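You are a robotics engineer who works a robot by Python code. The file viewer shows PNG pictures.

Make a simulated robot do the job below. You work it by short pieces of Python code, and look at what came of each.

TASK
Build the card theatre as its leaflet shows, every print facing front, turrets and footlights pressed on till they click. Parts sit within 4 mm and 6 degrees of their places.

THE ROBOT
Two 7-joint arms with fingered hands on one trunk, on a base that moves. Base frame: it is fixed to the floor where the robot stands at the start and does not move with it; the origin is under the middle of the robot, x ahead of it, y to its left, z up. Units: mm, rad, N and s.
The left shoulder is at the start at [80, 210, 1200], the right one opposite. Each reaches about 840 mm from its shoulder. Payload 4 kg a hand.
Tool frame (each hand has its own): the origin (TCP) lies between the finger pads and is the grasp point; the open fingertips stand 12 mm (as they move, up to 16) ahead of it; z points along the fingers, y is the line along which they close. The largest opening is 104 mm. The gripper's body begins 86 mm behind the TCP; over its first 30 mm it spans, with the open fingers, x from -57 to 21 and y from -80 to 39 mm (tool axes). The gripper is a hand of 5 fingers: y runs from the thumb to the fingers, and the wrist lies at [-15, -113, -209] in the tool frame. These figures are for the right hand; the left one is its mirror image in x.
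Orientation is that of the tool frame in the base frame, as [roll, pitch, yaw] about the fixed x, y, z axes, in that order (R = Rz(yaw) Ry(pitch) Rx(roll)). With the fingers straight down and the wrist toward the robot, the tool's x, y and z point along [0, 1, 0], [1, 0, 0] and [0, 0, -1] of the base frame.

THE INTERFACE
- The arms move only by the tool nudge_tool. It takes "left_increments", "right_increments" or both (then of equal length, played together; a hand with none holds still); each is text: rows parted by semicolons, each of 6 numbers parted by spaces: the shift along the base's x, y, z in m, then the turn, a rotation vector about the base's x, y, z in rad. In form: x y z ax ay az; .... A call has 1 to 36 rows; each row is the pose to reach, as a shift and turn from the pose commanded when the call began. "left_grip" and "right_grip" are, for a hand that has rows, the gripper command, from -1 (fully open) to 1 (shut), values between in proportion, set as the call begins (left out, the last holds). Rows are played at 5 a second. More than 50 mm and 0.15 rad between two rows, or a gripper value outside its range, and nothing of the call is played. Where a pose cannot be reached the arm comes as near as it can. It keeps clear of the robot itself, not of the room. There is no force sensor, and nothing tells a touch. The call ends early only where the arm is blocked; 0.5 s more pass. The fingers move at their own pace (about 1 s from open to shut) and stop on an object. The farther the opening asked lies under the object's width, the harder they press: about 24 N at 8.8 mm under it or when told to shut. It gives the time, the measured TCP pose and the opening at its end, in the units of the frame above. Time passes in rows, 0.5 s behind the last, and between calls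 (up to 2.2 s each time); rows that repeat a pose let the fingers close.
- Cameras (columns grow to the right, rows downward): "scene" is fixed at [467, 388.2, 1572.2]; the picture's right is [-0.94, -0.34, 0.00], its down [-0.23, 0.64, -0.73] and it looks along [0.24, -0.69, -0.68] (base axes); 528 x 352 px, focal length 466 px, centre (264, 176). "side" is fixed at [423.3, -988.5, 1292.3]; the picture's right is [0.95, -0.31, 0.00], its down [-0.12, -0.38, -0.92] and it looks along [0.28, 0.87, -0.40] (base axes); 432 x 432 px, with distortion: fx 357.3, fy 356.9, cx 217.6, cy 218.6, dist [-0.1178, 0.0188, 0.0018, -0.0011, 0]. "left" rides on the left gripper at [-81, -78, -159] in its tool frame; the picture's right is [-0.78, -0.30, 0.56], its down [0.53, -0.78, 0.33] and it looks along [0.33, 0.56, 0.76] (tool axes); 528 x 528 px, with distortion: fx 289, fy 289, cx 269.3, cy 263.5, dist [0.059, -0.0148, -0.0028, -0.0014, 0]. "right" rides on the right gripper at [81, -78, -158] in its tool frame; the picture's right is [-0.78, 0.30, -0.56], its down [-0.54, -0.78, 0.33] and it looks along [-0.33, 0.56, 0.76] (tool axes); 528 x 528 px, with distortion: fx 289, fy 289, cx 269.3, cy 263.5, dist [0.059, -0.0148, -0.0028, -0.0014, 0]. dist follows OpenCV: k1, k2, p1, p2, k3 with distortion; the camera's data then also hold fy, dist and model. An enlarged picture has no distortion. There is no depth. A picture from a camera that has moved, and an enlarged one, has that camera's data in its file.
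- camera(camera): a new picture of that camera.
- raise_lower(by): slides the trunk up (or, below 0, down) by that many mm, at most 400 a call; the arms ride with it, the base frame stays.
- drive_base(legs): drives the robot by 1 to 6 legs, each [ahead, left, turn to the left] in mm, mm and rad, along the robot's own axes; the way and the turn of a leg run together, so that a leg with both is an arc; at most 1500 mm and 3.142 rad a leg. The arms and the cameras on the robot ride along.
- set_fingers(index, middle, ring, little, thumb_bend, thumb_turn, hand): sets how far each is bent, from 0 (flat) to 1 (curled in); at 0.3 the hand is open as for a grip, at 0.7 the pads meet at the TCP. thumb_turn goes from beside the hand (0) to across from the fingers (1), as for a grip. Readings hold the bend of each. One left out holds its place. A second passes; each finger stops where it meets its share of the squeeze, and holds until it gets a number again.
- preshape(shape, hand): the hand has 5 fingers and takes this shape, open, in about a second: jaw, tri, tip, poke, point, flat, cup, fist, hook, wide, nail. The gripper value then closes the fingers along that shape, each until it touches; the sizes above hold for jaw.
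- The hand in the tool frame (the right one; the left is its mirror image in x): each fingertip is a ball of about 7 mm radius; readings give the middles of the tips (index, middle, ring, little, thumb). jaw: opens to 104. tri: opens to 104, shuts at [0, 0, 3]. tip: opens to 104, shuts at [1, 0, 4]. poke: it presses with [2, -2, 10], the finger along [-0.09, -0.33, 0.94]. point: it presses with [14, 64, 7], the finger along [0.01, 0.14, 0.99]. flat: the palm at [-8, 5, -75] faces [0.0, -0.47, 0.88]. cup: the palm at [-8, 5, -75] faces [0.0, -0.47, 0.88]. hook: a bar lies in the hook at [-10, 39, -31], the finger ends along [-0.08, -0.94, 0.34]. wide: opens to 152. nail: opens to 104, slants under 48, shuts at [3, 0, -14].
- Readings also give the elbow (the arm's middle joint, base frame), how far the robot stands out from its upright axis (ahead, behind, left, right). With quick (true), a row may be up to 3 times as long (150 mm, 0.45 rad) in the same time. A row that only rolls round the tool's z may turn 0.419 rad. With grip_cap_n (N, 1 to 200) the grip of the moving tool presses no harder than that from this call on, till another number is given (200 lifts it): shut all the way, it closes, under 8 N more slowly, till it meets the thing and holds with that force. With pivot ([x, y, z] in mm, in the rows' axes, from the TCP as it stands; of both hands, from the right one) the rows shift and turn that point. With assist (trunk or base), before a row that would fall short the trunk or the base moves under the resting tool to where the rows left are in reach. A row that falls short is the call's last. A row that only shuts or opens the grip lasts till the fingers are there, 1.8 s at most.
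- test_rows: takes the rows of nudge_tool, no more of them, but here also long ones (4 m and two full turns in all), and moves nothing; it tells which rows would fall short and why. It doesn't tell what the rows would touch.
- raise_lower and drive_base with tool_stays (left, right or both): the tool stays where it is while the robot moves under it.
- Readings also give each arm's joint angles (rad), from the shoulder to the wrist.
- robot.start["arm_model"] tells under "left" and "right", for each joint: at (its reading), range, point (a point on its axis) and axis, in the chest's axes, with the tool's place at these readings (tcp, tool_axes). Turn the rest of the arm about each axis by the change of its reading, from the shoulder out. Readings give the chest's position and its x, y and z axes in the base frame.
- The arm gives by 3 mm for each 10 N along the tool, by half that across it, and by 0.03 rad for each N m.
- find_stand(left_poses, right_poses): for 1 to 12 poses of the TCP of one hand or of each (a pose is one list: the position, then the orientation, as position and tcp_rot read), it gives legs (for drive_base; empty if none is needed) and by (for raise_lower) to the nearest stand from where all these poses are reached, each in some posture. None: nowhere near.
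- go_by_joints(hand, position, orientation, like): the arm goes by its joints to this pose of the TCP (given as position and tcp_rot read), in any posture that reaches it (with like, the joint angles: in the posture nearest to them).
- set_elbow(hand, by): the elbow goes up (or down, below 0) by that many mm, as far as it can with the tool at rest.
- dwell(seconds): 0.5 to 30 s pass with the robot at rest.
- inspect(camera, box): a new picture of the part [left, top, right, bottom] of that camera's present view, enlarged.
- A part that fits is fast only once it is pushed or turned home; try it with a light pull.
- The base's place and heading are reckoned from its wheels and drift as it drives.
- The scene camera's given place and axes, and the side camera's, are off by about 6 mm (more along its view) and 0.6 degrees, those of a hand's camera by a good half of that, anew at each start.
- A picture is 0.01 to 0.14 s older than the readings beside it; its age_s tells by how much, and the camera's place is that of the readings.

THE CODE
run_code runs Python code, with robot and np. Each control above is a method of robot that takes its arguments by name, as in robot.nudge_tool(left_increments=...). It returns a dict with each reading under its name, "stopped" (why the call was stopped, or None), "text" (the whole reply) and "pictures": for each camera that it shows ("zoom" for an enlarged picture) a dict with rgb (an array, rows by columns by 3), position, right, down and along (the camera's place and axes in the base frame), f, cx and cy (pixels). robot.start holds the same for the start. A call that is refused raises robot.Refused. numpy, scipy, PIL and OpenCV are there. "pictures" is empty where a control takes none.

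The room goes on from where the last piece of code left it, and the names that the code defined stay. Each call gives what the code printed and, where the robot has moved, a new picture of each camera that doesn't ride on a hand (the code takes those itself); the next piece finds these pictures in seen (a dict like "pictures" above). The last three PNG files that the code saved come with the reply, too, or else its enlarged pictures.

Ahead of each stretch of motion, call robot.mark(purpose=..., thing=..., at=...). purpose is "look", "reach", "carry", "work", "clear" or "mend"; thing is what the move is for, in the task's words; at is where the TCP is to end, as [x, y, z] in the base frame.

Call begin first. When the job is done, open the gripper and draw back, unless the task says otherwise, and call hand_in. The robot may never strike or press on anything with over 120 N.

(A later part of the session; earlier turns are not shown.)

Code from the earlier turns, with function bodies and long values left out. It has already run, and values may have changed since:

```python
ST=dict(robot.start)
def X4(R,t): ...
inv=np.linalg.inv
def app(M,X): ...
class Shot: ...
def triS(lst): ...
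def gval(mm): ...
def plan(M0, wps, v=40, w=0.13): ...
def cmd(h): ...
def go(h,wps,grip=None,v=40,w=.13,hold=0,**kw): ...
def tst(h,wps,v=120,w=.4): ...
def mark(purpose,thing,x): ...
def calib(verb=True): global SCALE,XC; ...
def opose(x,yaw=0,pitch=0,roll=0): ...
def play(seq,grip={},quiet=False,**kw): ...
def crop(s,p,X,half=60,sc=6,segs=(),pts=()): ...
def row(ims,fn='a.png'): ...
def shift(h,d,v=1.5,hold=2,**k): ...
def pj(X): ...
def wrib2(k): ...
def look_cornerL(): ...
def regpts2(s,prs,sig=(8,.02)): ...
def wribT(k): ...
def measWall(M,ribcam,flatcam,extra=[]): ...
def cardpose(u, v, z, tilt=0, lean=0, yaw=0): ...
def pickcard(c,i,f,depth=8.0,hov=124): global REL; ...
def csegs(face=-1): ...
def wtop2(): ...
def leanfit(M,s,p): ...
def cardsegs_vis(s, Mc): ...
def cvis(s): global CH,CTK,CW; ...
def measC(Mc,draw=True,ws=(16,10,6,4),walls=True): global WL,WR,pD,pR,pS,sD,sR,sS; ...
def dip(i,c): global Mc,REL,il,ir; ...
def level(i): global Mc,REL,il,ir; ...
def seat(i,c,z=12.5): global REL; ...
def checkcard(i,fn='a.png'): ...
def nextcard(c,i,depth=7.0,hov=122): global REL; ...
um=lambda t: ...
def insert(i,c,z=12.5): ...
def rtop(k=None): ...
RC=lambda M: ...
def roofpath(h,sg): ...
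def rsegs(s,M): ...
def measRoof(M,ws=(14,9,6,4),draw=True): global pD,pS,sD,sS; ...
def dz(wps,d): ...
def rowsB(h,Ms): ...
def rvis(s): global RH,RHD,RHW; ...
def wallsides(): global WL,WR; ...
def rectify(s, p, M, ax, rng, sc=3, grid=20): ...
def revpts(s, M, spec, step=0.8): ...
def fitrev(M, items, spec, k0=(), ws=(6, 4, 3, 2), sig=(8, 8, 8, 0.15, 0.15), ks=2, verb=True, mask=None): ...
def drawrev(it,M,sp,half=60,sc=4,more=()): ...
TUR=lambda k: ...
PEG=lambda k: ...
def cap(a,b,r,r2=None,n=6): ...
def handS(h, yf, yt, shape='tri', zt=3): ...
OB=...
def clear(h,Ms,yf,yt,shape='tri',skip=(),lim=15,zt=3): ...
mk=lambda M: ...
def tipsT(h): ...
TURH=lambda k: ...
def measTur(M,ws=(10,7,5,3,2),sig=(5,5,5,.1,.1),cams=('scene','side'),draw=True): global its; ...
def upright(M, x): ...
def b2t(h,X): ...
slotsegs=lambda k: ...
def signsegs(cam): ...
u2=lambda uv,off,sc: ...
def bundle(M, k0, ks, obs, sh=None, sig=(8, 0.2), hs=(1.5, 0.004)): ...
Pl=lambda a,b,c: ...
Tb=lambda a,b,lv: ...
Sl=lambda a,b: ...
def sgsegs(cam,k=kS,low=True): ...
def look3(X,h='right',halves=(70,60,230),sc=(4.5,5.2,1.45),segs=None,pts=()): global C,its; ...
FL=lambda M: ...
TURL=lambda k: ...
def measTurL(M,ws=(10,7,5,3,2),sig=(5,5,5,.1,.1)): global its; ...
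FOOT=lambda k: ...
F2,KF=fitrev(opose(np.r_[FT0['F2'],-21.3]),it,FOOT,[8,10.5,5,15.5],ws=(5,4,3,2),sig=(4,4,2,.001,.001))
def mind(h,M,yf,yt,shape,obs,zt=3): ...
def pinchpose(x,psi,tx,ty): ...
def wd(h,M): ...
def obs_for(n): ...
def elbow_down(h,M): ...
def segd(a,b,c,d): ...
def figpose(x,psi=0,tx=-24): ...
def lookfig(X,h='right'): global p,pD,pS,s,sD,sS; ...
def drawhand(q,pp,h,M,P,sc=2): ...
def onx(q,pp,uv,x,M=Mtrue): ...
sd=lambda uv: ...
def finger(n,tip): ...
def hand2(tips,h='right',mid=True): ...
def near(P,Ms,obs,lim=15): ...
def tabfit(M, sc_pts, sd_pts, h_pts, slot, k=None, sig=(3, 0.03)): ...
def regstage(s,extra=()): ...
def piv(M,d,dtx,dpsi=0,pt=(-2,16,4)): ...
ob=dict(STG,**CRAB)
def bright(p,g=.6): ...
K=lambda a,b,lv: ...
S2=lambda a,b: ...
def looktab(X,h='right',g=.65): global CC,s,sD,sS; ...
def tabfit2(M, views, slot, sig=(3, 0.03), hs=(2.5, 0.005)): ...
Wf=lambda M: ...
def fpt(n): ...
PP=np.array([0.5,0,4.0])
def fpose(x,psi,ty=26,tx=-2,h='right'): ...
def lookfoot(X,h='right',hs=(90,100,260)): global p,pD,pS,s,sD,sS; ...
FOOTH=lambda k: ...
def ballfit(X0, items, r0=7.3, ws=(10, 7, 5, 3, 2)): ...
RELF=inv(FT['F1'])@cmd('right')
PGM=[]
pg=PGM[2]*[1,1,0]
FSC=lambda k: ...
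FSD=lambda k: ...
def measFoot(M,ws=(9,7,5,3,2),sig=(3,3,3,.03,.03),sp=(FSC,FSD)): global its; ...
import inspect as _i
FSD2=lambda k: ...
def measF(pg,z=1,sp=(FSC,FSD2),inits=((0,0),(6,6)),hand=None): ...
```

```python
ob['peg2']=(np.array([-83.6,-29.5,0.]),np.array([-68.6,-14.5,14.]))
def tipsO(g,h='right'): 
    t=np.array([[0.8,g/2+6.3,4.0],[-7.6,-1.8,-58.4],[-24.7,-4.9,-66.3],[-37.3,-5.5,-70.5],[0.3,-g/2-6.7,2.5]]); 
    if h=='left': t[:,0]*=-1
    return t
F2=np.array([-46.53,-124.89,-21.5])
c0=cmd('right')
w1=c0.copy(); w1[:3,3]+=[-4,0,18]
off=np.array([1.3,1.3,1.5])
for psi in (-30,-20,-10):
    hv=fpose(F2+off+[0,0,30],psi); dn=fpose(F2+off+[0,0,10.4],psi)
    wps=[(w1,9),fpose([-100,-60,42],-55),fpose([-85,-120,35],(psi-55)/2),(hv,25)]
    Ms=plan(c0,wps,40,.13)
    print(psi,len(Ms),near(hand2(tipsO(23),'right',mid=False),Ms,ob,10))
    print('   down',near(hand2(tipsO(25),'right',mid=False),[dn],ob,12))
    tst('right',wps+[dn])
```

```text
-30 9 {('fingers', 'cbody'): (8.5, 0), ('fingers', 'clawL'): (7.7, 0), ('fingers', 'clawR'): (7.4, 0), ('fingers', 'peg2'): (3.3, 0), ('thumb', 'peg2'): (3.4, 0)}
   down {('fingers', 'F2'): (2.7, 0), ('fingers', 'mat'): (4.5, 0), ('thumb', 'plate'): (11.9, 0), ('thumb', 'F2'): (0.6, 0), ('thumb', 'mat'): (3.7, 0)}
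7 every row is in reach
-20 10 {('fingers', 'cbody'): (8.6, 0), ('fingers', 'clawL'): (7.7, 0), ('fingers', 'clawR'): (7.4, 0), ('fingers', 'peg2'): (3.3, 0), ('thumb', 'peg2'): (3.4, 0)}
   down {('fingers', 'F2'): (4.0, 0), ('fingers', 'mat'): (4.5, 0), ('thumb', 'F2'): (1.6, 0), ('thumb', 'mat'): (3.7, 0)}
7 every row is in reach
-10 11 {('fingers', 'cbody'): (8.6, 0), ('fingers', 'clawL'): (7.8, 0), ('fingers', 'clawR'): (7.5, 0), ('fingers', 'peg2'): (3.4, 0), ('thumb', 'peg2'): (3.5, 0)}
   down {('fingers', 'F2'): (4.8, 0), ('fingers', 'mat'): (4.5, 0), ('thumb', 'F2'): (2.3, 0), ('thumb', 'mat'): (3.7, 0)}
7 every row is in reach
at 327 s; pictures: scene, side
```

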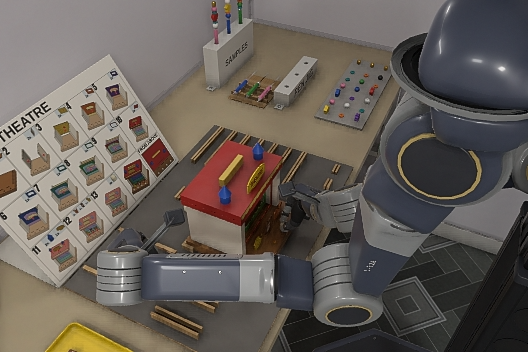

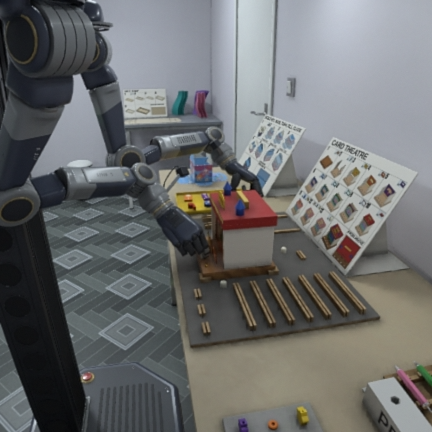

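```python
h='right'
mark('clear','footlight',w1[:3,3])
c1=c0.copy(); c1[:3,3]+=[0,0,-2]
play({h:[c1]*3},{h:gval(23)},quiet=True); print(ST['right_finger_gap'],ST['right_fingertips'])
go(h,[(w1,9)],quiet=True)
psiP=-22
hv=fpose(F2+off+[0,0,30],psiP); dn=fpose(F2+off+[0,0,10.4],psiP)
mark('reach','second footlight',dn[:3,3])
go(h,[fpose([-100,-60,44],-55),fpose([-85,-120,37],-38),(hv,25)],grip=gval(27),hold=1,grip_cap_n=20)
print(ST['right_fingertips'])
lookfoot(F2+[0,0,15],'right',(90,110,300))
```

```text
22.6 [[-1.0, 17.8, 3.9], [-7.9, -2.5, -54.4], [-24.8, -7.2, -60.9], [-37.7, -8.4, -65.8], [-1.1, -18.6, 3.3]]
right t 331.1 at [ -46.6 -123.8   13.8] [-22.   -1.9  25.9] read-cmd [-0.5  1.8  0.4] [-0.1   0.12 -0.01] gap 24.8 q [-0.42 -0.51  0.1   1.83 -0.24 -0.55  1.04]
[[0.7, 20.5, 4.1], [-8.6, -4.0, -46.8], [-24.9, -7.0, -56.5], [-36.1, -7.4, -61.8], [-0.2, -21.9, 3.4]]
at 331 s; pictures: scene, side, a.png
```

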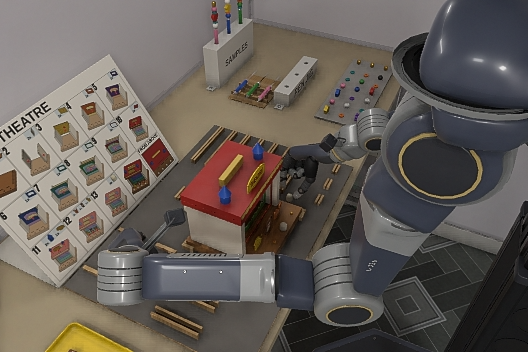

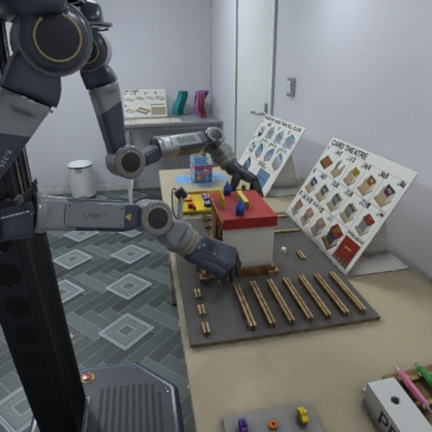

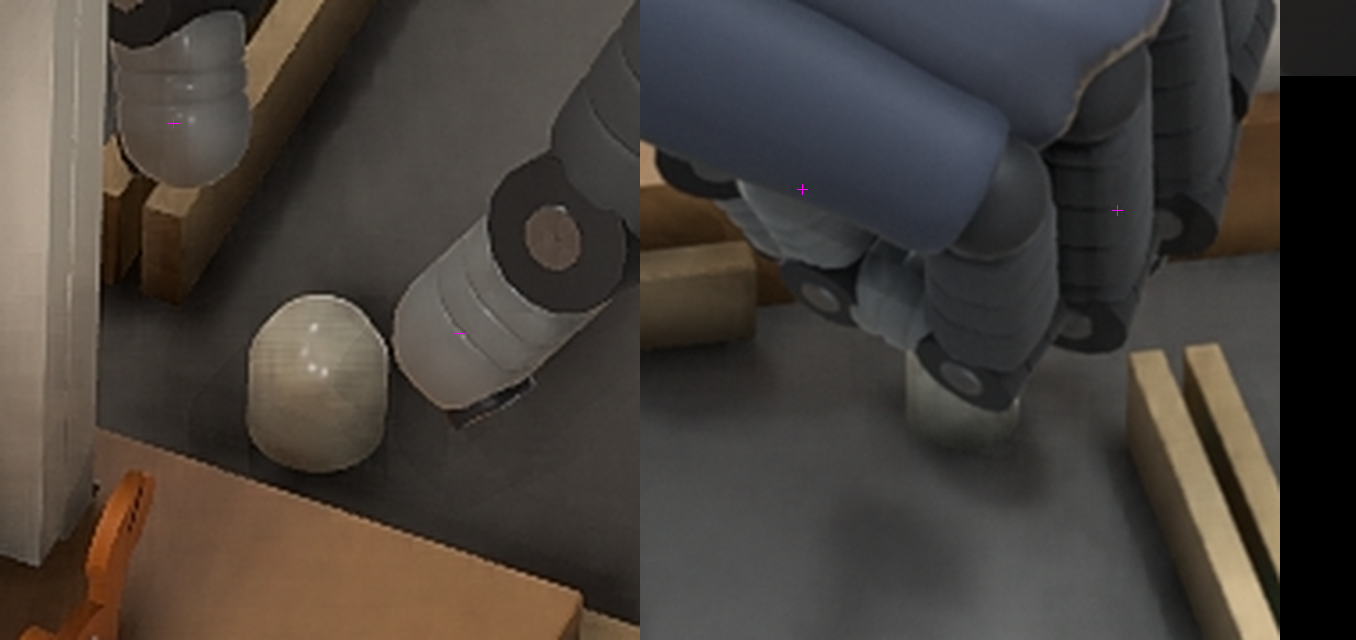

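```python
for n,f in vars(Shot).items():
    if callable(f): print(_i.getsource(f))
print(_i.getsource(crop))
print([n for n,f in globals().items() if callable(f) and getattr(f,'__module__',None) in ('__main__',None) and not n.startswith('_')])
s=Shot('right')
from PIL import Image
Image.fromarray(robot.camera(camera='right')['pictures']['right']['rgb']).resize((1056,1056)).save('h.png')
```

```text
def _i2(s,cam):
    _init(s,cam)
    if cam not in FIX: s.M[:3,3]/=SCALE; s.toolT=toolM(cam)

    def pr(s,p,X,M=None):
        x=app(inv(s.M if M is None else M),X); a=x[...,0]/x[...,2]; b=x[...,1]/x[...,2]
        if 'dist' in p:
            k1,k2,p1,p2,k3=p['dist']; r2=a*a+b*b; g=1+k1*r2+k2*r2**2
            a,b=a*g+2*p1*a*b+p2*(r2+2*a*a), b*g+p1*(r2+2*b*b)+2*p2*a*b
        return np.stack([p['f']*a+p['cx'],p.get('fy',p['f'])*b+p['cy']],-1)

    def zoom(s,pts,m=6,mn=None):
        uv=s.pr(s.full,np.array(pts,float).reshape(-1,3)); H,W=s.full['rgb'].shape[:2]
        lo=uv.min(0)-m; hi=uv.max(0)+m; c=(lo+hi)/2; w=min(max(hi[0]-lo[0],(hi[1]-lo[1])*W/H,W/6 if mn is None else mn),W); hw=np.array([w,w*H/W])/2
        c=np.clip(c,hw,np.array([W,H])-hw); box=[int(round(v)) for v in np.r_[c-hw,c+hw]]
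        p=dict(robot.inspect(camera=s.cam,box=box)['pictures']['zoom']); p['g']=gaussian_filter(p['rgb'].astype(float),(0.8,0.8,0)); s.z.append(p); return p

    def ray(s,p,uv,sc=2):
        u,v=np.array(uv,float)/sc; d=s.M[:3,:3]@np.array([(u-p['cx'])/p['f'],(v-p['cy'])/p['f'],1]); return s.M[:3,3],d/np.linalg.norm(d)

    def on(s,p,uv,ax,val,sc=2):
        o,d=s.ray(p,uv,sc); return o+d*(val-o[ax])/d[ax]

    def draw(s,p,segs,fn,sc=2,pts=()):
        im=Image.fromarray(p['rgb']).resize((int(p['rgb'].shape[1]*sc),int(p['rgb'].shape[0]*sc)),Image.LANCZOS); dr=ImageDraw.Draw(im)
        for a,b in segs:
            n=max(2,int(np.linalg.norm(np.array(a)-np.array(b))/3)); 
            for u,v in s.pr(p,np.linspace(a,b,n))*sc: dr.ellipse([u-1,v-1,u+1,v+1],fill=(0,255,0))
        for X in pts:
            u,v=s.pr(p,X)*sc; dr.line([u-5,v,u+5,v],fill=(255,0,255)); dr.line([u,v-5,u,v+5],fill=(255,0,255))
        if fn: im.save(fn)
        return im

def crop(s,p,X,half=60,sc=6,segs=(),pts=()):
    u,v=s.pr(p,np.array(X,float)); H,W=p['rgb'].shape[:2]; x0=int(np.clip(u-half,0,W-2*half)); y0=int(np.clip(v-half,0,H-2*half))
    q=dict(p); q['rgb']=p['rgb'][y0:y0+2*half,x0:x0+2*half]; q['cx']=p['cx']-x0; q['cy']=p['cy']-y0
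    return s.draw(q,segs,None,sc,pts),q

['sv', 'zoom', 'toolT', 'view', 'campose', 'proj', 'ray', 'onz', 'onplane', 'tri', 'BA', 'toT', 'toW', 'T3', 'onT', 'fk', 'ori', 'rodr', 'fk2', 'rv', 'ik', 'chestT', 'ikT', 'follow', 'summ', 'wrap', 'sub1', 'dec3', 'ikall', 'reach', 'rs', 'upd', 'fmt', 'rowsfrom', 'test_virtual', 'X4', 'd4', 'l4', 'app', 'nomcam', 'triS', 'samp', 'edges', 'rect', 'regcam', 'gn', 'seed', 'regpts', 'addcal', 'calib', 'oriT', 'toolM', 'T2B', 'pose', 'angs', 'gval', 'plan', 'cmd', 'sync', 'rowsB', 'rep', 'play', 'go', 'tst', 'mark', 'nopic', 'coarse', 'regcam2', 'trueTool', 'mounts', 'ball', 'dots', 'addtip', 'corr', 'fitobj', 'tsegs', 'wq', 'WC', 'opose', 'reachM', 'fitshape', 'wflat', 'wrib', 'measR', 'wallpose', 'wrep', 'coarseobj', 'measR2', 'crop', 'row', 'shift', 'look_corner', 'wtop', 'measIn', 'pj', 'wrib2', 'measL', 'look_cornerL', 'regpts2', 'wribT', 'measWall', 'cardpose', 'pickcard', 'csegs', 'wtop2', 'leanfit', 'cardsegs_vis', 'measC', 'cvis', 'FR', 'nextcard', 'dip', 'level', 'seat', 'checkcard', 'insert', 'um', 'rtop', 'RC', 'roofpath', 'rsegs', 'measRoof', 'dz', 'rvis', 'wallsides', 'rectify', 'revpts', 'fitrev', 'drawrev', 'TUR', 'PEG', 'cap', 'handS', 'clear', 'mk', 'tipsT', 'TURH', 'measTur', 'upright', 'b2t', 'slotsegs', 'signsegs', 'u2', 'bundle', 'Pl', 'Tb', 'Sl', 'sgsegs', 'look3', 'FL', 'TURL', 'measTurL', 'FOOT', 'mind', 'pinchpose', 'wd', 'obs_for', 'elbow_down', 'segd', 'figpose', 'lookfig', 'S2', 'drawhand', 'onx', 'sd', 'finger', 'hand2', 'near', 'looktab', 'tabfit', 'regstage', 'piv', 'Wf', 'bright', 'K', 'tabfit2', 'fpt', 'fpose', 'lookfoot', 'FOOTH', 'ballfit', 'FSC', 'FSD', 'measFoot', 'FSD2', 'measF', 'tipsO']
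at 331 s; pictures: h.png
```

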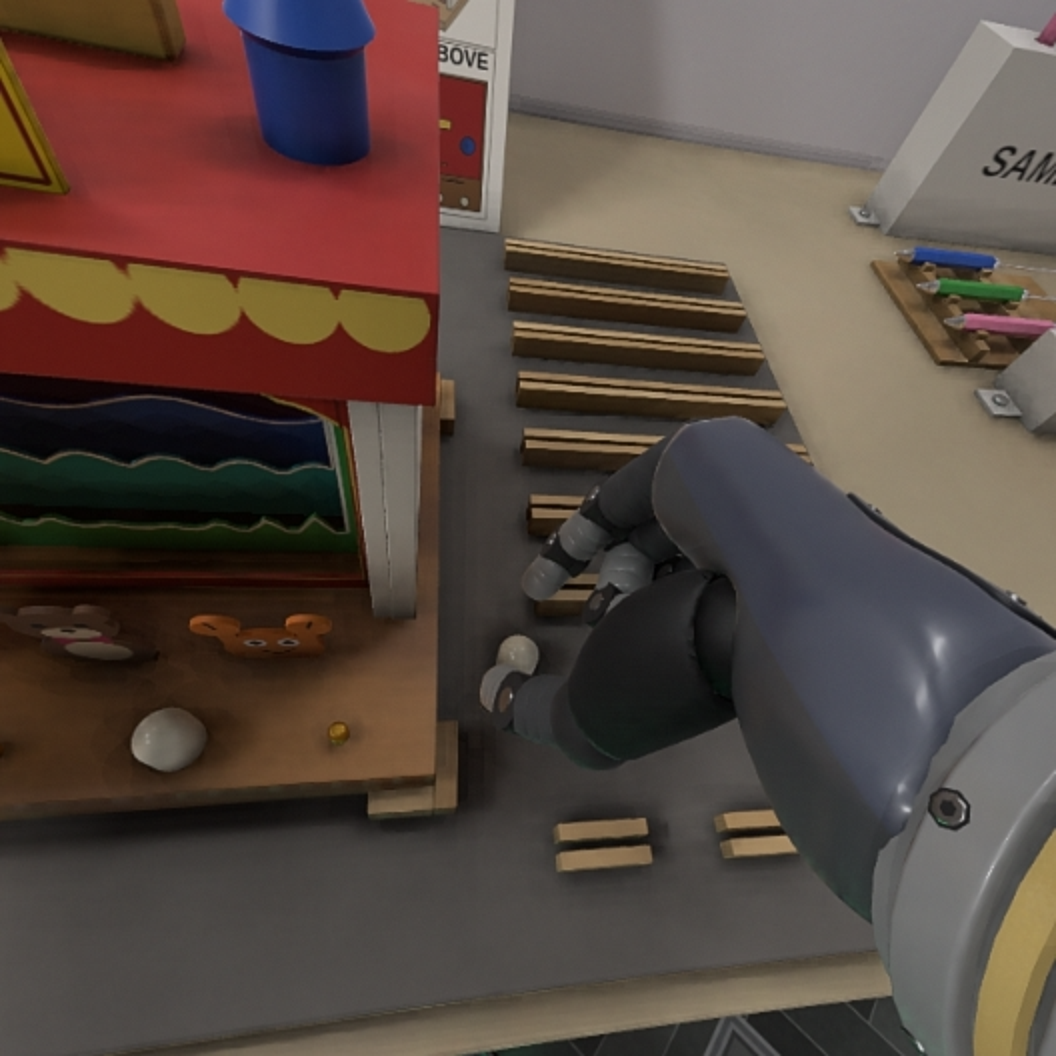

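```python
Xr=np.array([-30,-140,-12.])
sS,sD,s=Shot('scene'),Shot('side'),Shot('right'); pS,pD,p=sS.zoom([Xr]),sD.zoom([Xr]),s.zoom([Xr])
iS,qS_=crop(sS,pS,Xr,100,3.2); iD,qD_=crop(sD,pD,Xr,100,3.2); iH,qH_=crop(s,p,Xr,260,640/520)
row([iS,iD,iH])
```

```text
at 331 s; pictures: a.png
```

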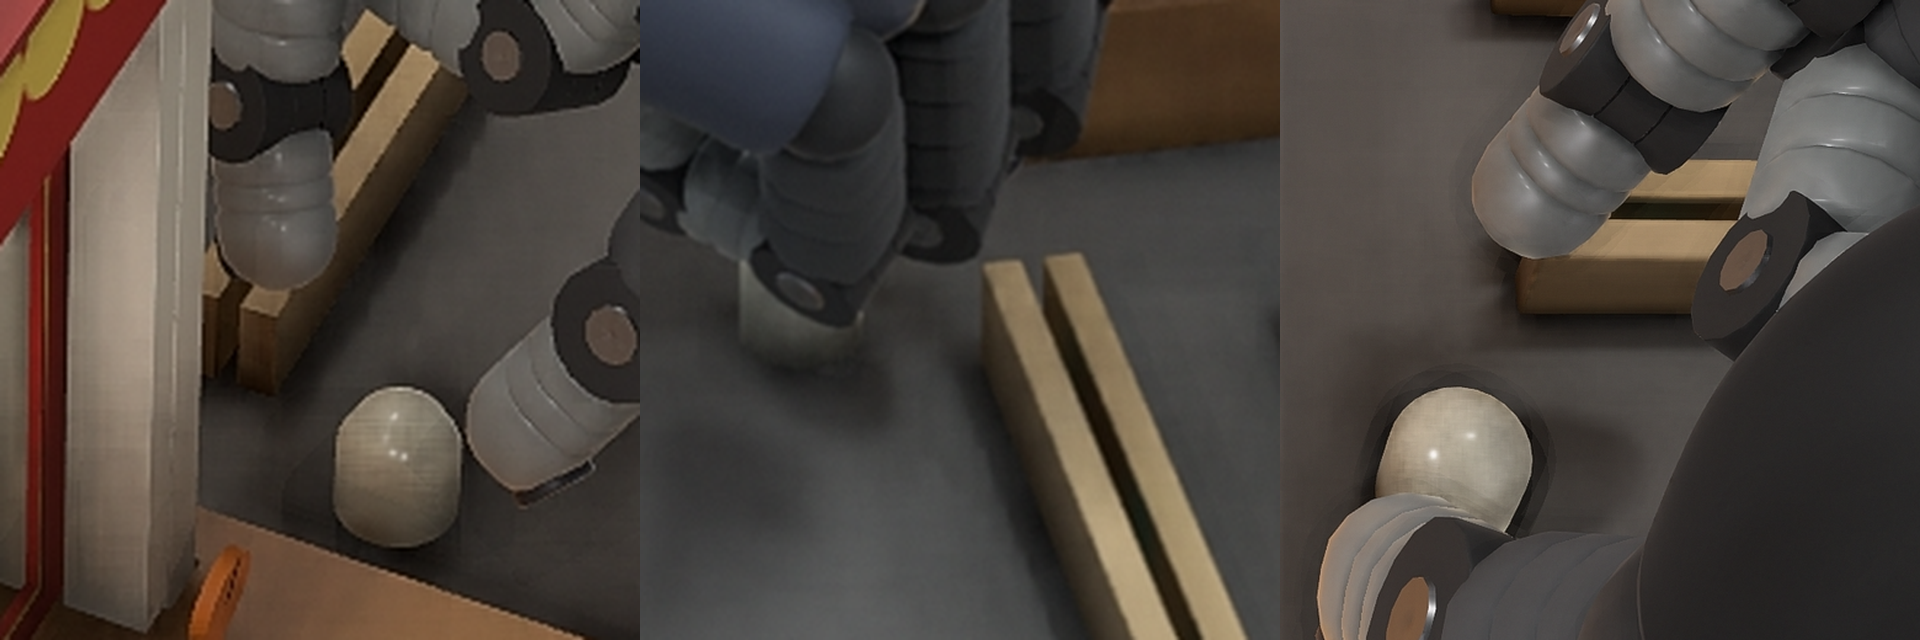

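```python
print('rail near top corner',triS([(sS,qS_,(276,313),3.2),(sD,qD_,(983-640,265),3.2)]))
print('rail far top corner',triS([(sS,qS_,(242,302),3.2),(sD,qD_,(1020-640,260),3.2)]))
print('bottom',sS.on(qS_,(274,394),2,-21.4,3.2), sD.on(qD_,(983-640,372),2,-21.4,3.2))
tp=tipsT('right'); print(tp.round(1))
print('cmd tips',app(cmd('right'),np.array(ST['right_fingertips'])/SCALE)[[0,4]].round(1))
MF2,_=fitrev(opose(F2),[(sS,pS)],FOOT(KF) if not callable(FOOT(KF)) else FOOT(KF),ws=(5,3,2),sig=(3,3,.05,.001,.001)) if callable(FOOT(KF)) else fitrev(opose(F2),[(sS,pS)],lambda k:FOOT(KF),ws=(5,3,2),sig=(3,3,.05,.001,.001))
MH,_=fitrev(opose(F2),[(s,p,FOOTH)],None,ws=(30,20,10,5,3),sig=(5,5,.05,.001,.001))
```

```text
rail near top corner (array([ -26.07, -134.87,   -7.65]), [0.1, 0.1])
rail far top corner (array([ -21.57, -134.79,   -7.59]), [0.01, 0.01])
bottom [ -26.086 -134.989  -21.4  ] [ -26.477 -137.27   -21.4  ]
[[ -26.8 -129.2   11.1]
 [ -62.  -147.7   51.8]
 [ -71.8 -164.    53.3]
 [ -76.8 -175.3   53.1]
 [ -66.2 -114.5   10. ]]
cmd tips [[ -26.3 -131.    10.7]
 [ -65.7 -116.3    9.5]]
rev ['scene 56/56'] pos [ -46.68 -124.71  -21.5 ] axis deg [-0. -0.] k [] sd [0.06 0.09 0.05]
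rev ['right 28/38'] pos [ -45.03 -123.73  -21.49] axis deg [ 0. -0.] k [] sd [0.04 0.03 0.05]
at 331 s; pictures: none, as the robot has not moved
```

```python
ob['rail1']=((-26.1,-330,-21.4),(-12,-134.8,-7.6))
ob['brR']=((-98,-103,-21.4),(-66,-94,-6))
ob['figst']=((-125,-300,-21.4),(-98,-128,-10))
F2=np.array([-46.6,-124.8,-21.5])
ob2={k:v for k,v in ob.items() if k not in('F2','mat')}
for psi in (-70,-60,-50,-10,0,5,10,15,20):
    dn=fpose(F2+[0,0,10.4],psi)
    print(psi,near(hand2(tipsO(25),'right',mid=False),[dn],ob2,12))
```

```text
-70 {('fingers', 'rail1'): (6.3, 0), ('thumb', 'plate'): (-3.9, 0), ('thumb', 'brR'): (-1.4, 0)}
-60 {('fingers', 'rail1'): (2.6, 0), ('thumb', 'plate'): (-0.7, 0), ('thumb', 'brR'): (-3.8, 0)}
-50 {('fingers', 'rail1'): (-0.6, 0), ('thumb', 'plate'): (3.3, 0), ('thumb', 'brR'): (-2.4, 0)}
-10 {('fingers', 'rail1'): (-2.2, 0), ('curled', 'rail1'): (7.9, 0)}
0 {('fingers', 'rail1'): (1.3, 0), ('curled', 'rail1'): (7.3, 0)}
5 {('fingers', 'rail1'): (3.2, 0), ('curled', 'rail1'): (7.3, 0)}
10 {('fingers', 'rail1'): (5.2, 0), ('curled', 'rail1'): (7.3, 0)}
15 {('fingers', 'rail1'): (7.2, 0), ('curled', 'rail1'): (7.3, 0)}
20 {('fingers', 'rail1'): (9.2, 0), ('curled', 'rail1'): (7.4, 0)}
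at 331 s; pictures: none, as the robot has not moved
```

```python
psiP=12; off2=np.array([1.3,0.3,1.5])
wps=[fpose(F2+off2+[0,0,29],-2),fpose(F2+off2+[0,0,24],psiP),(fpose(F2+off2+[0,0,18],psiP),6)]
Ms=plan(cmd('right'),wps,20,.13)
print(near(hand2(tipsO(27),'right',mid=False),[X4(np.eye(3),-off2)@m for m in Ms],ob2,12))
print('cam',app(Ms[-1],(81,-78,-158)).round(0),'wrist',app(Ms[-1],(-15,-113,-209)).round(0))
if tst('right',wps):
    go('right',wps,v=20,hold=1)
    X=F2+[0,0,12]; tp=tipsT('right')
    sS,sD,s=Shot('scene'),Shot('side'),Shot('right'); pS,pD,p=sS.zoom([X]),sD.zoom([X]),s.zoom([X])
    row([crop(q,pp,X,hh,320/hh,pts=list(tp[[0,4]]))[0] for q,pp,hh in zip((sS,sD,s),(pS,pD,p),(80,100,250))]); print(tp[[0,4]].round(1))
```

```text
{('fingers', 'rail1'): (8.2, 6)}
cam [-128. -141.  176.] wrist [-140. -254.  179.]
4 every row is in reach
right t 333.0 at [ -46.  -125.9    2.6] [12.1 -1.8 25.9] read-cmd [-1.   0.8  1.2] [-0.13  0.21  0.1 ] gap 24.8 q [-1.49 -0.78  0.75  1.67  0.75 -0.33  0.42]
[[ -26.5 -119.3   -0.1]
 [ -67.4 -129.2   -1.2]]
at 333 s; pictures: scene, side, a.png
```

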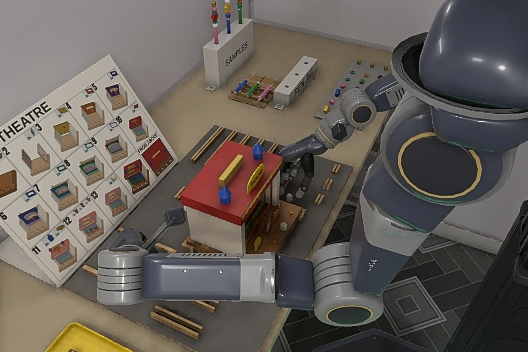

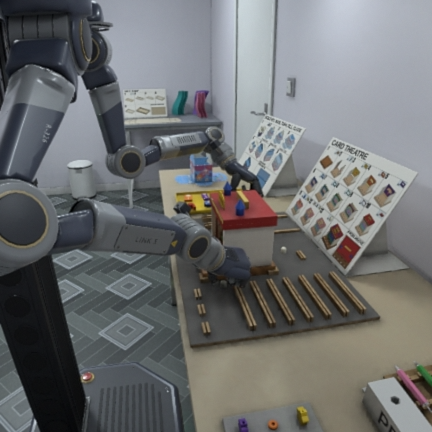

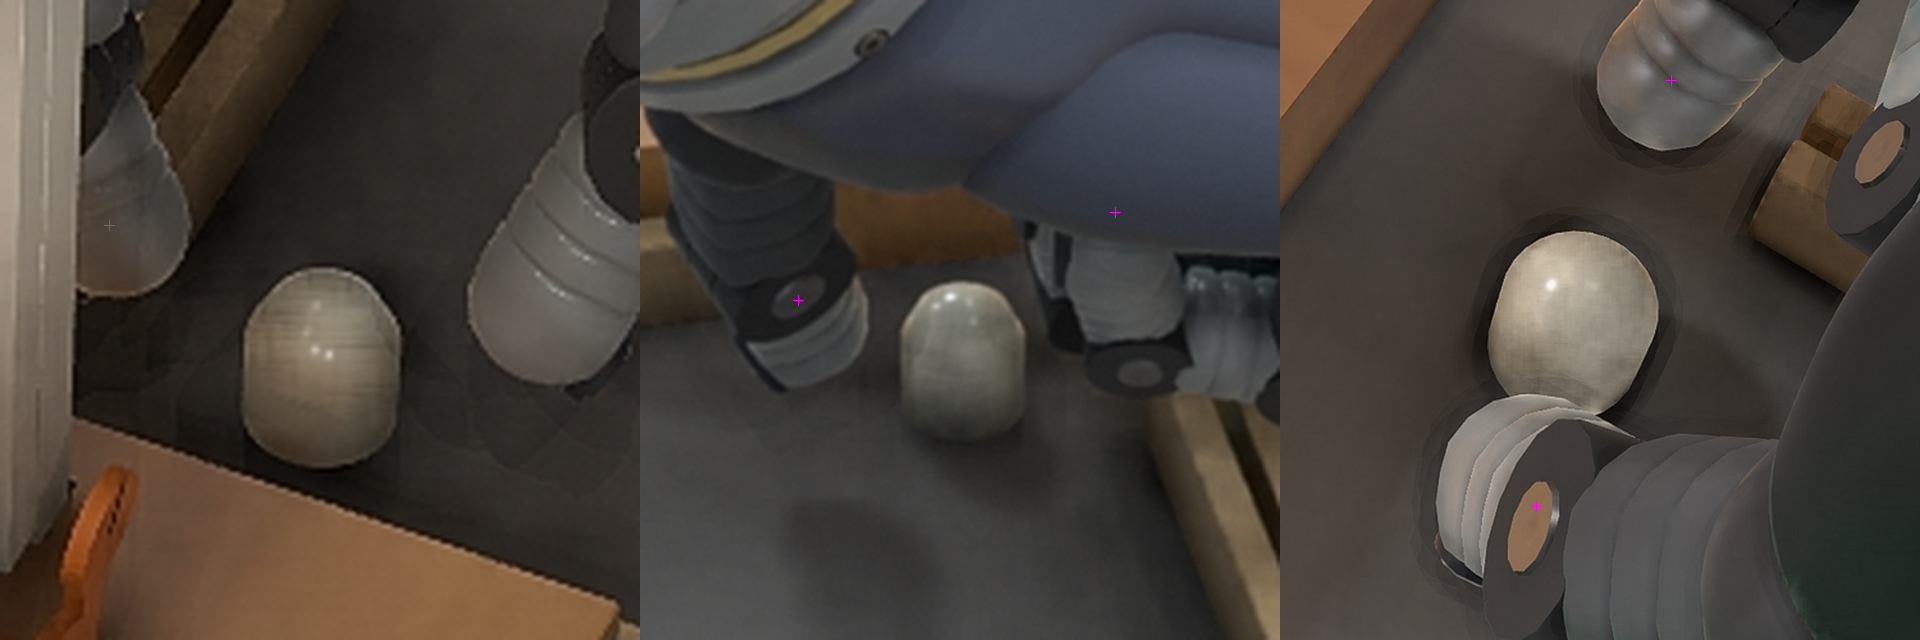

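```python
yT,ptsT=ballfit(tp[4]+[-.5,-1,-1],[(sS,pS,(85,200)),(sD,pD,(-15,75))])
MH,_=fitrev(opose(F2),[(s,p,FOOTH)],None,ws=(30,20,10,5,3),sig=(5,5,.05,.001,.001))
MF2,_=fitrev(opose(F2),[(sS,pS),(sD,pD)],lambda k:FOOT(KF),ws=(5,3,2),sig=(3,3,3,.001,.001)) if not callable(FOOT(KF)) else (None,None)
s.M[:3,3]+=MF2[:3,3]-MH[:3,3]
yI,ptsI=ballfit(tp[0]+[-.5,-1,-1],[(sS,pS,(0,100)),(s,p,(70,190))])
row([crop(sS,pS,X,80,4,pts=list(ptsT[0])+list(ptsI[0]))[0],crop(sD,pD,X,100,3.2,pts=list(ptsT[1]))[0],crop(s,p,X,250,1.28,pts=list(ptsI[1]))[0]])
print('mid',(yT[:3]+yI[:3])/2-F2, 'cmd pinch',app(cmd('right'),PP)-F2)
```

```text
ball [ -66.91 -130.53   -2.92    7.56] - read [ 0.98 -0.35 -0.73]
rev ['right 32/40'] pos [ -45.44 -122.26  -21.49] axis deg [ 0. -0.] k [] sd [0.04 0.02 0.05]
rev ['scene 56/56', 'side 52/55'] pos [ -46.53 -124.88  -21.61] axis deg [-0.  0.] k [] sd [0.04 0.06 0.06]
ball [ -26.13 -121.07   -1.23    7.42] - read [ 0.85 -0.8  -0.1 ]
mid [ 0.079 -1.001 19.424] cmd pinch [ 1.3  0.3 19.5]
at 333 s; pictures: a.png
```

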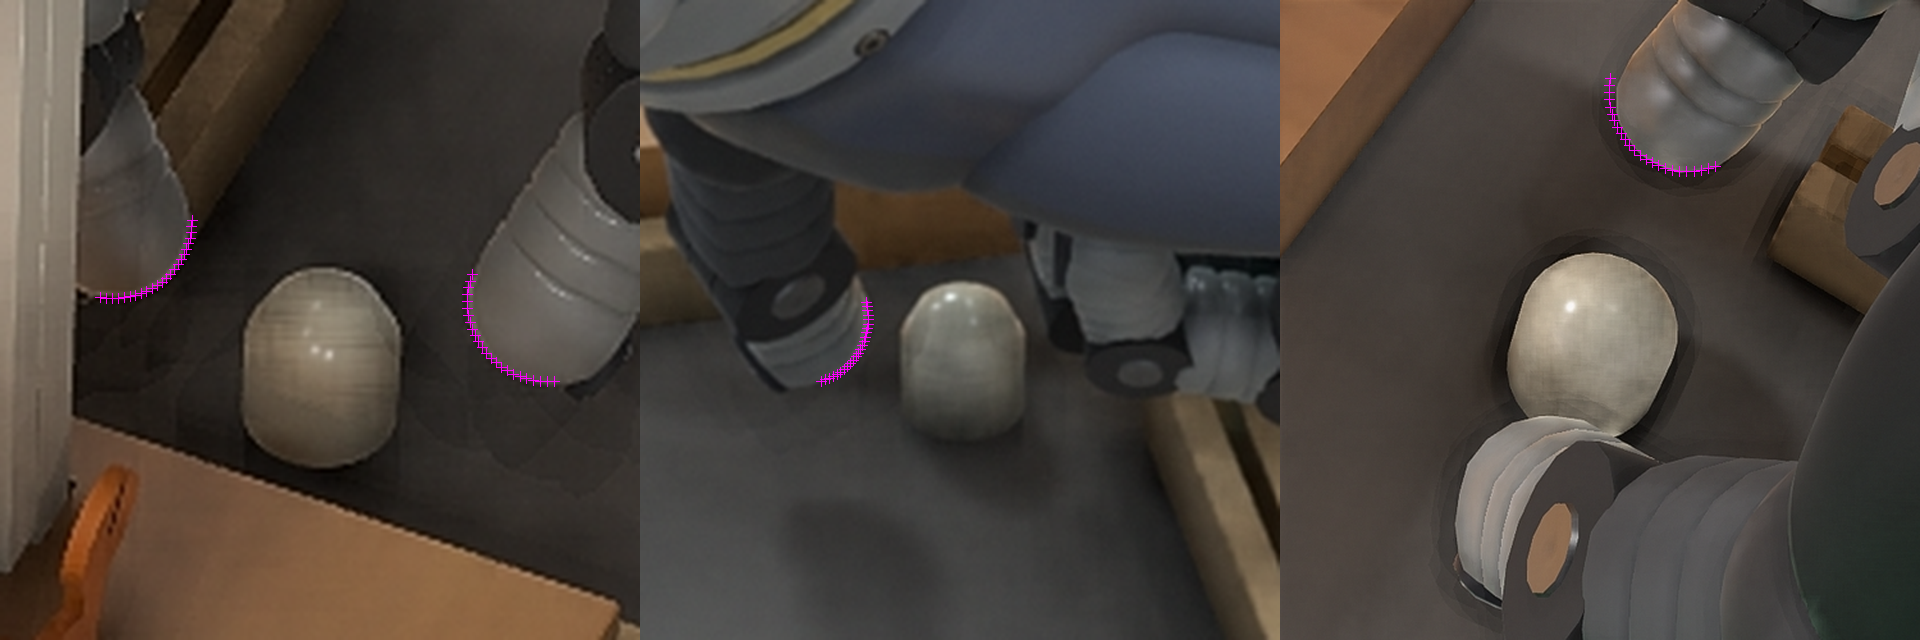

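```python
shift('right',[0,0.9,-9.4],v=5,hold=0,quiet=True)
play({'right':[cmd('right')]},{'right':1},grip_cap_n=18)
print(ST['right_fingertips'])
tp=tipsT('right'); sS,sD,s=Shot('scene'),Shot('side'),Shot('right'); pS,pD,p=sS.zoom([X]),sD.zoom([X]),s.zoom([X])
row([crop(q,pp,X,hh,320/hh,pts=list(tp[[0,4]]))[0] for q,pp,hh in zip((sS,sD,s),(pS,pD,p),(60,70,200))]); print(tp[[0,4]].round(1))
```

```text
right t 335.3 at [ -46.  -125.    -7.7] [12.  -1.6 26. ] read-cmd [-1.   0.8  0.3] [-0.06  0.43  0.03] gap 7.5 q [-1.5  -0.77  0.74  1.64  0.75 -0.3   0.41]
[[0.9, 11.7, 4.6], [-8.7, -4.3, -52.9], [-25.0, -7.1, -60.4], [-36.4, -7.7, -65.7], [-0.4, -11.2, 2.8]]
[[ -35.1 -119.8  -11.1]
 [ -57.  -126.5  -10.7]]
at 335 s; pictures: scene, side, a.png
```

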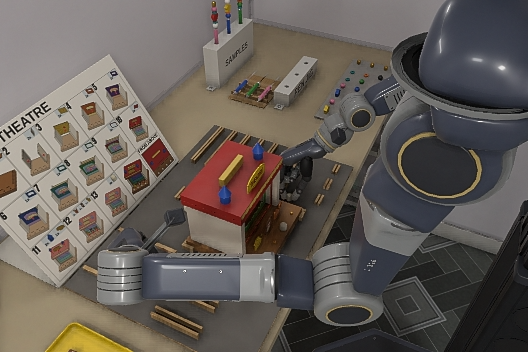

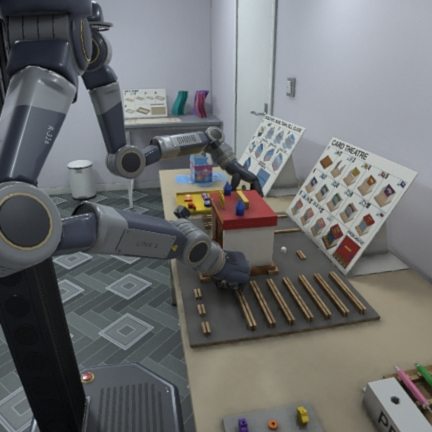

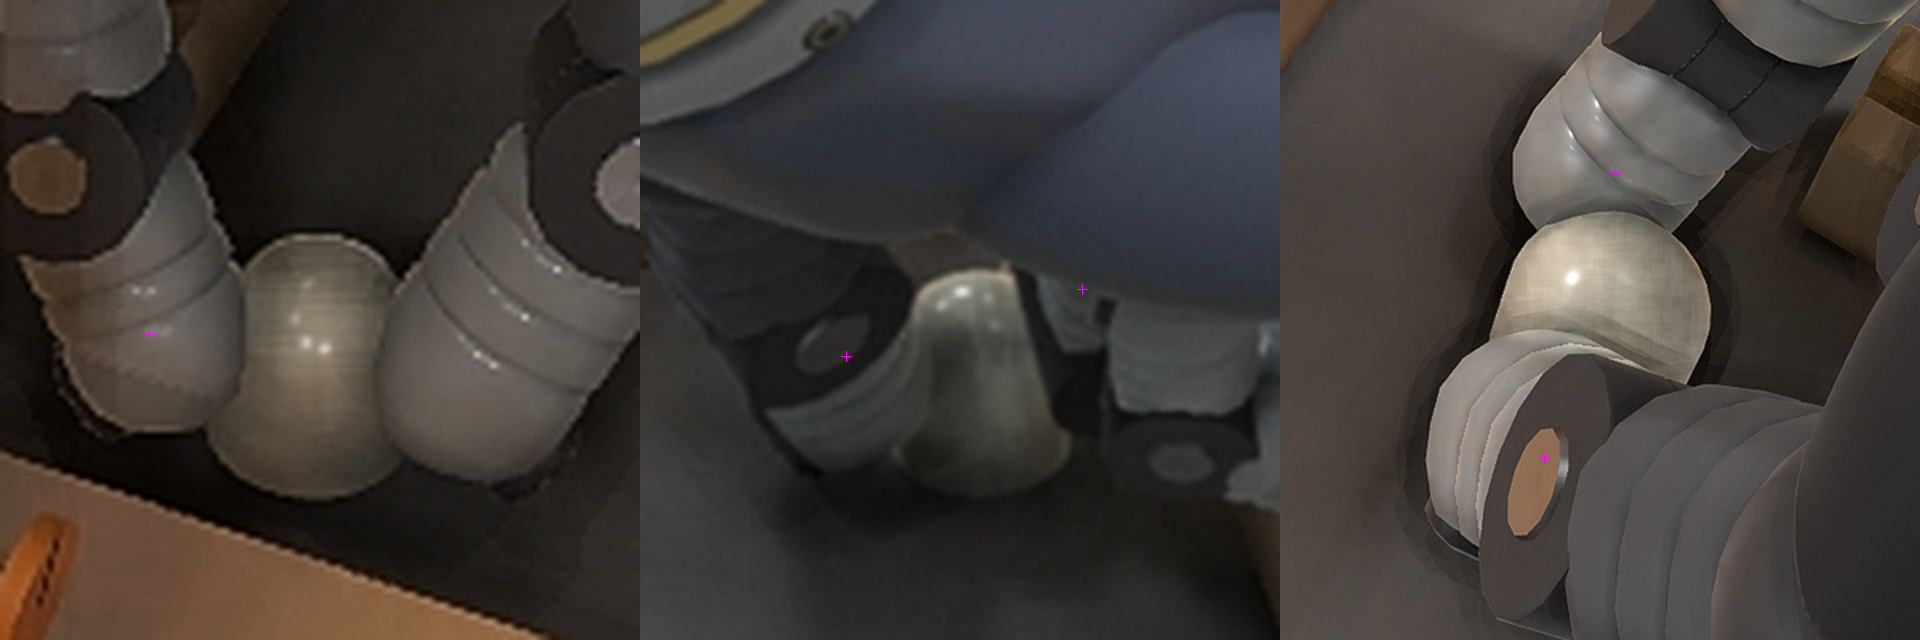

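```python
spS=lambda k:[('f',KF[0],0,(-40,40),14),('b',KF[2],KF[3],(-45,45),14)]
spD=lambda k:[('f',KF[0],0,(-70,70),18),('b',KF[2],KF[3],(-25,25),8)]
MF2,_=fitrev(opose(F2),[(sS,pS,spS),(sD,pD,spD)],None,ws=(6,5,3,2),sig=(3,3,3,.08,.08))
row([drawrev((sS,pS),MF2,spS(0),50,6),drawrev((sD,bright(pD,.7)),MF2,spD(0),50,6)])
RELF=inv(opose(MF2[:3,3]))@cmd('right'); print(RELF[:3,3])
pg=np.array([*PGM[3][:2],0.]); Fp=MF2[:3,3].copy()
ob2={k:v for k,v in ob.items() if k not in('F2','mat')}
for ps in (-50,-60,-66):
    dy=ps-12
    wps=[(opose(Fp+[0,0,22])@RELF,11),opose(Fp+[-12,0,40],dy*.15)@RELF,opose([-82,-100,24],dy*.6)@RELF,opose(pg+[-2,-3,19],dy)@RELF,(opose(pg+[0,0,11],dy)@RELF,8)]
    Ms=plan(cmd('right'),wps,30,.13)
    print(ps,len(Ms),near(hand2(tipsO(10),'right',mid=False),Ms[1:],ob2,10))
    print('   home open',near(hand2(tipsO(23),'right',mid=False),[opose(pg,dy)@RELF],ob2,12))
tst('right',wps)
```

```text
rev ['scene 28/28', 'side 26/26'] pos [ -45.35 -126.02  -21.43] axis deg [-0.4 -0.1] k [] sd [0.3  0.29 0.06]
[ 0.391  0.238 13.401]
-50 13 {('fingers', 'clawR'): (8.7, 11), ('thumb', 'peg3'): (9.7, 11)}
   home open {('fingers', 'plate'): (3.8, 0), ('fingers', 'peg3'): (8.5, 0), ('thumb', 'plate'): (3.0, 0), ('thumb', 'peg3'): (6.5, 0)}
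-60 14 {('thumb', 'peg3'): (9.8, 12)}
   home open {('fingers', 'plate'): (3.8, 0), ('fingers', 'peg3'): (8.4, 0), ('thumb', 'plate'): (3.0, 0), ('thumb', 'peg2'): (10.1, 0), ('thumb', 'peg3'): (6.8, 0)}
-66 15 {('thumb', 'peg3'): (10.0, 13)}
   home open {('fingers', 'plate'): (3.8, 0), ('fingers', 'peg3'): (8.5, 0), ('thumb', 'plate'): (3.0, 0), ('thumb', 'peg2'): (8.3, 0), ('thumb', 'peg3'): (7.0, 0)}
8 every row is in reach
at 335 s; pictures: scene, side, a.png
```

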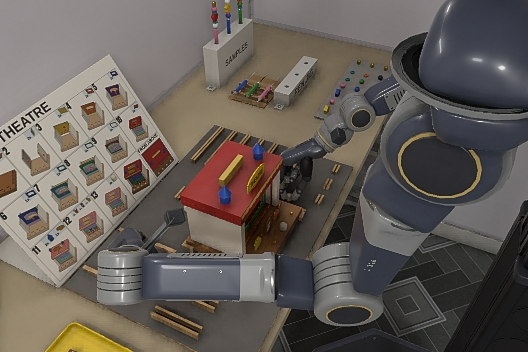

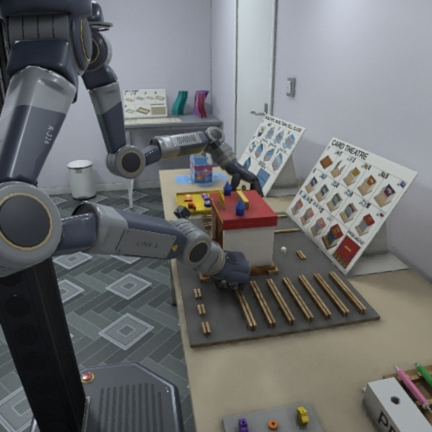

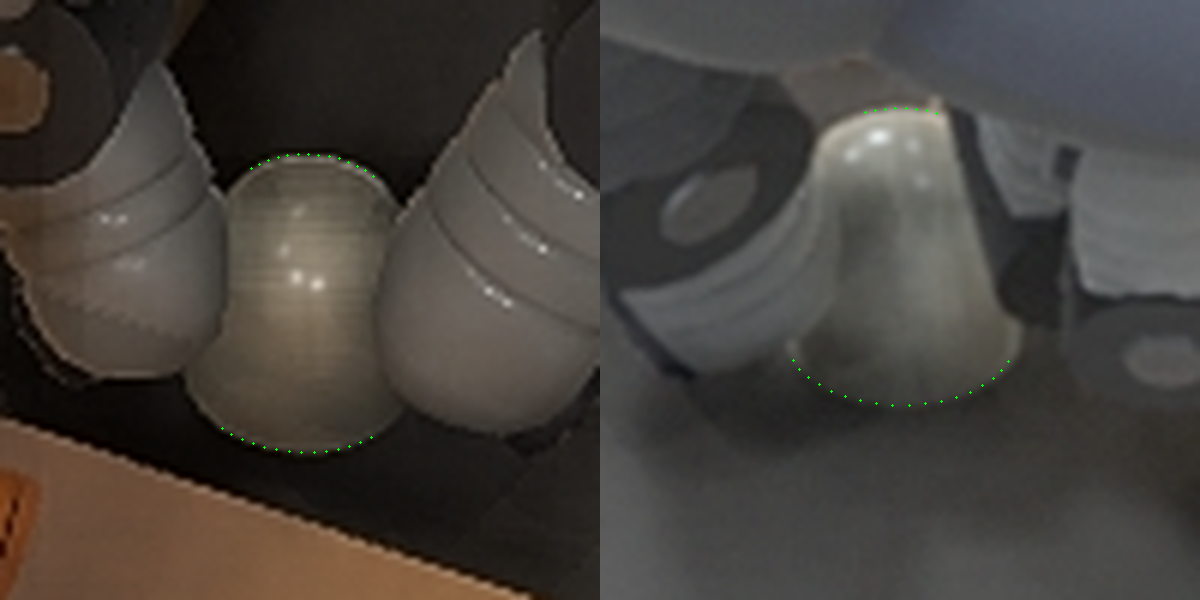

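```python
dy=-62-12
wps=[(opose(Fp+[0,0,22])@RELF,11),opose(Fp+[-12,0,40],dy*.15)@RELF,opose([-82,-100,24],dy*.6)@RELF,opose(pg+[-2,-3,19],dy)@RELF,(opose(pg+[-.5,-.3,12],dy)@RELF,8)]
mark('carry','second footlight',(opose(pg,dy)@RELF)[:3,3])
go('right',wps,v=30,hold=2); print(ST['right_fingertips'])
Mf=measF(pg,11.5,sp=(FSC,FSD),hand='right')
```

```text
right t 338.8 at [-77.9 -66.4  25.4] [-61.8  -1.9  26.1] read-cmd [-1.5  0.   0. ] [ 0.13 -0.08  0.17] gap 6.2 q [ 0.48 -0.61 -0.92  1.69 -1.3  -1.02  2.04]
[[0.9, 11.7, 4.6], [-9.5, -1.6, -58.8], [-25.1, -3.7, -65.7], [-36.5, -5.0, -71.6], [3.6, -11.1, 3.0]]
rev ['scene 20/23', 'side 25/25'] pos [-77.2  -63.71   8.53] axis deg [ 4.7 -2.8] k [] sd [0.13 0.43 0.13]
rev ['scene 7/15', 'side 12/26'] pos [-77.97 -68.13  10.92] axis deg [12.9 -4.6] k [] sd [0.18 0.46 0.15]
rel peg [-1.73 -2.32 10.92]
at 339 s; pictures: scene, side, a.png
```

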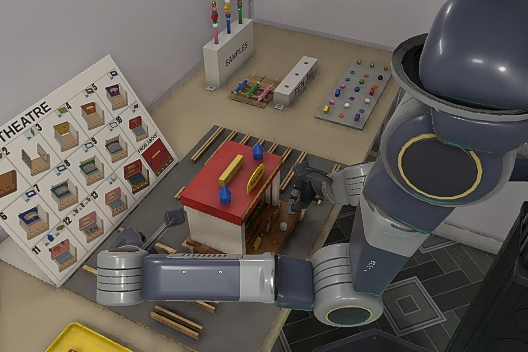

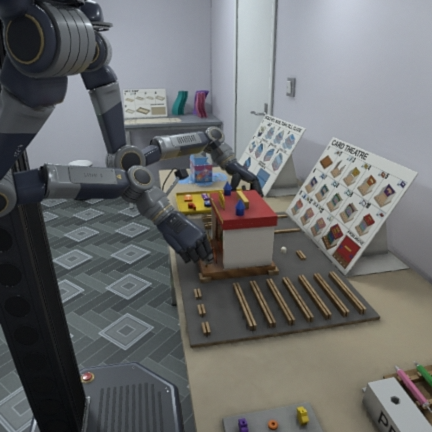

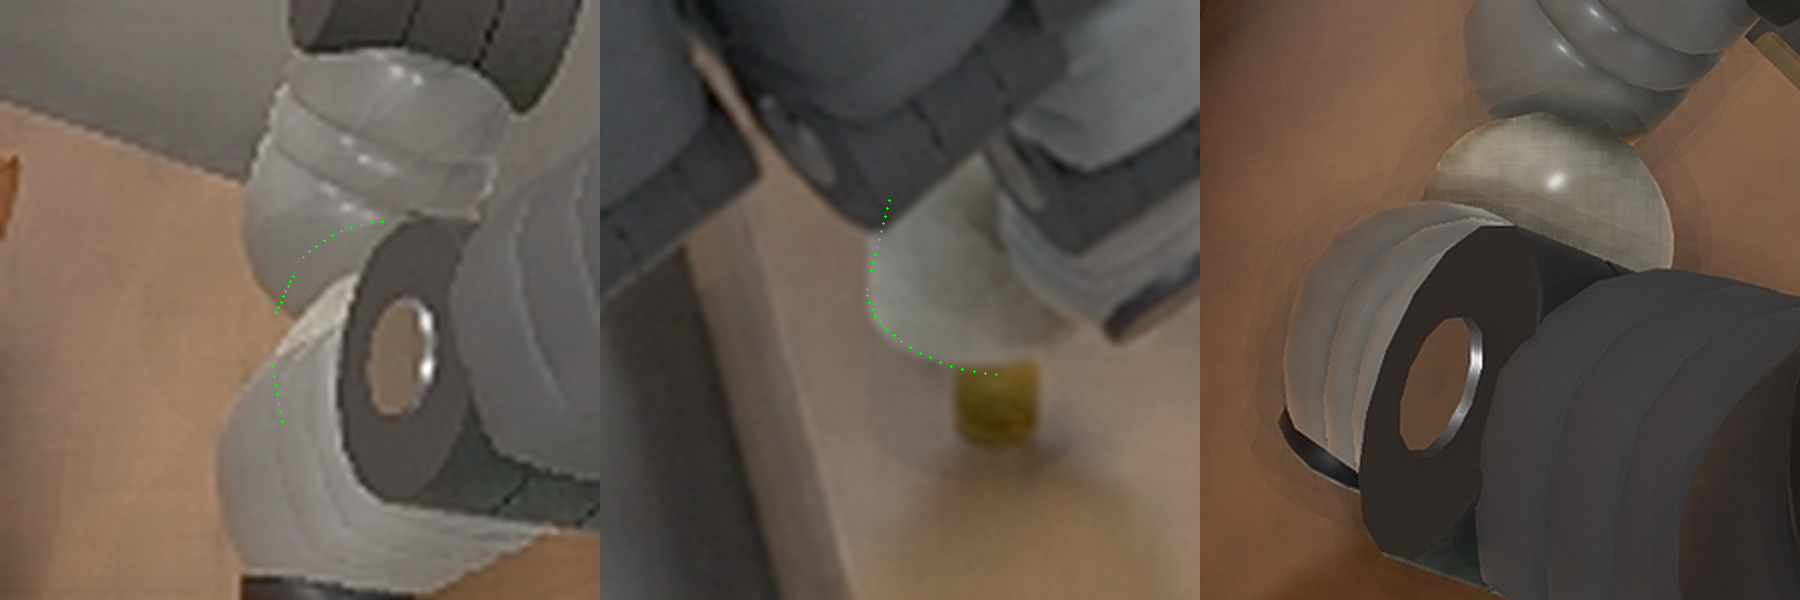

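```python
X=pg+[0,0,14]
sS,sD,s=Shot('scene'),Shot('side'),Shot('right'); pS,pD,p=sS.zoom([X]),sD.zoom([X]),s.zoom([X])
M1,_=fitrev(opose([-77.2,-63.7,8.5],0,4,2),[(sD,pD,lambda k:[('l',KF[0],0,KF[0],4.5,6),('f',KF[0],0,(-82,45),24)])],None,ws=(4,3,2),sig=(3,3,3,.1,.1))
row([drawrev((sS,bright(pS,.75)),M1,FSC(0),60,5),drawrev((sD,bright(pD,.7)),M1,[('l',KF[0],0,KF[0],4.5,6),('f',KF[0],0,(-82,45),24)],60,5),drawrev((s,p),M1,FOOTH(0),240,1.25)])
Image.fromarray(s.full['rgb']).resize((1056,1056)).save('h.png')
```

```text
rev ['side 29/30'] pos [-77.09 -63.47   8.81] axis deg [ 0.7 -5.4] k [] sd [0.48 2.49 1.63]
at 339 s; pictures: a.png, h.png
```

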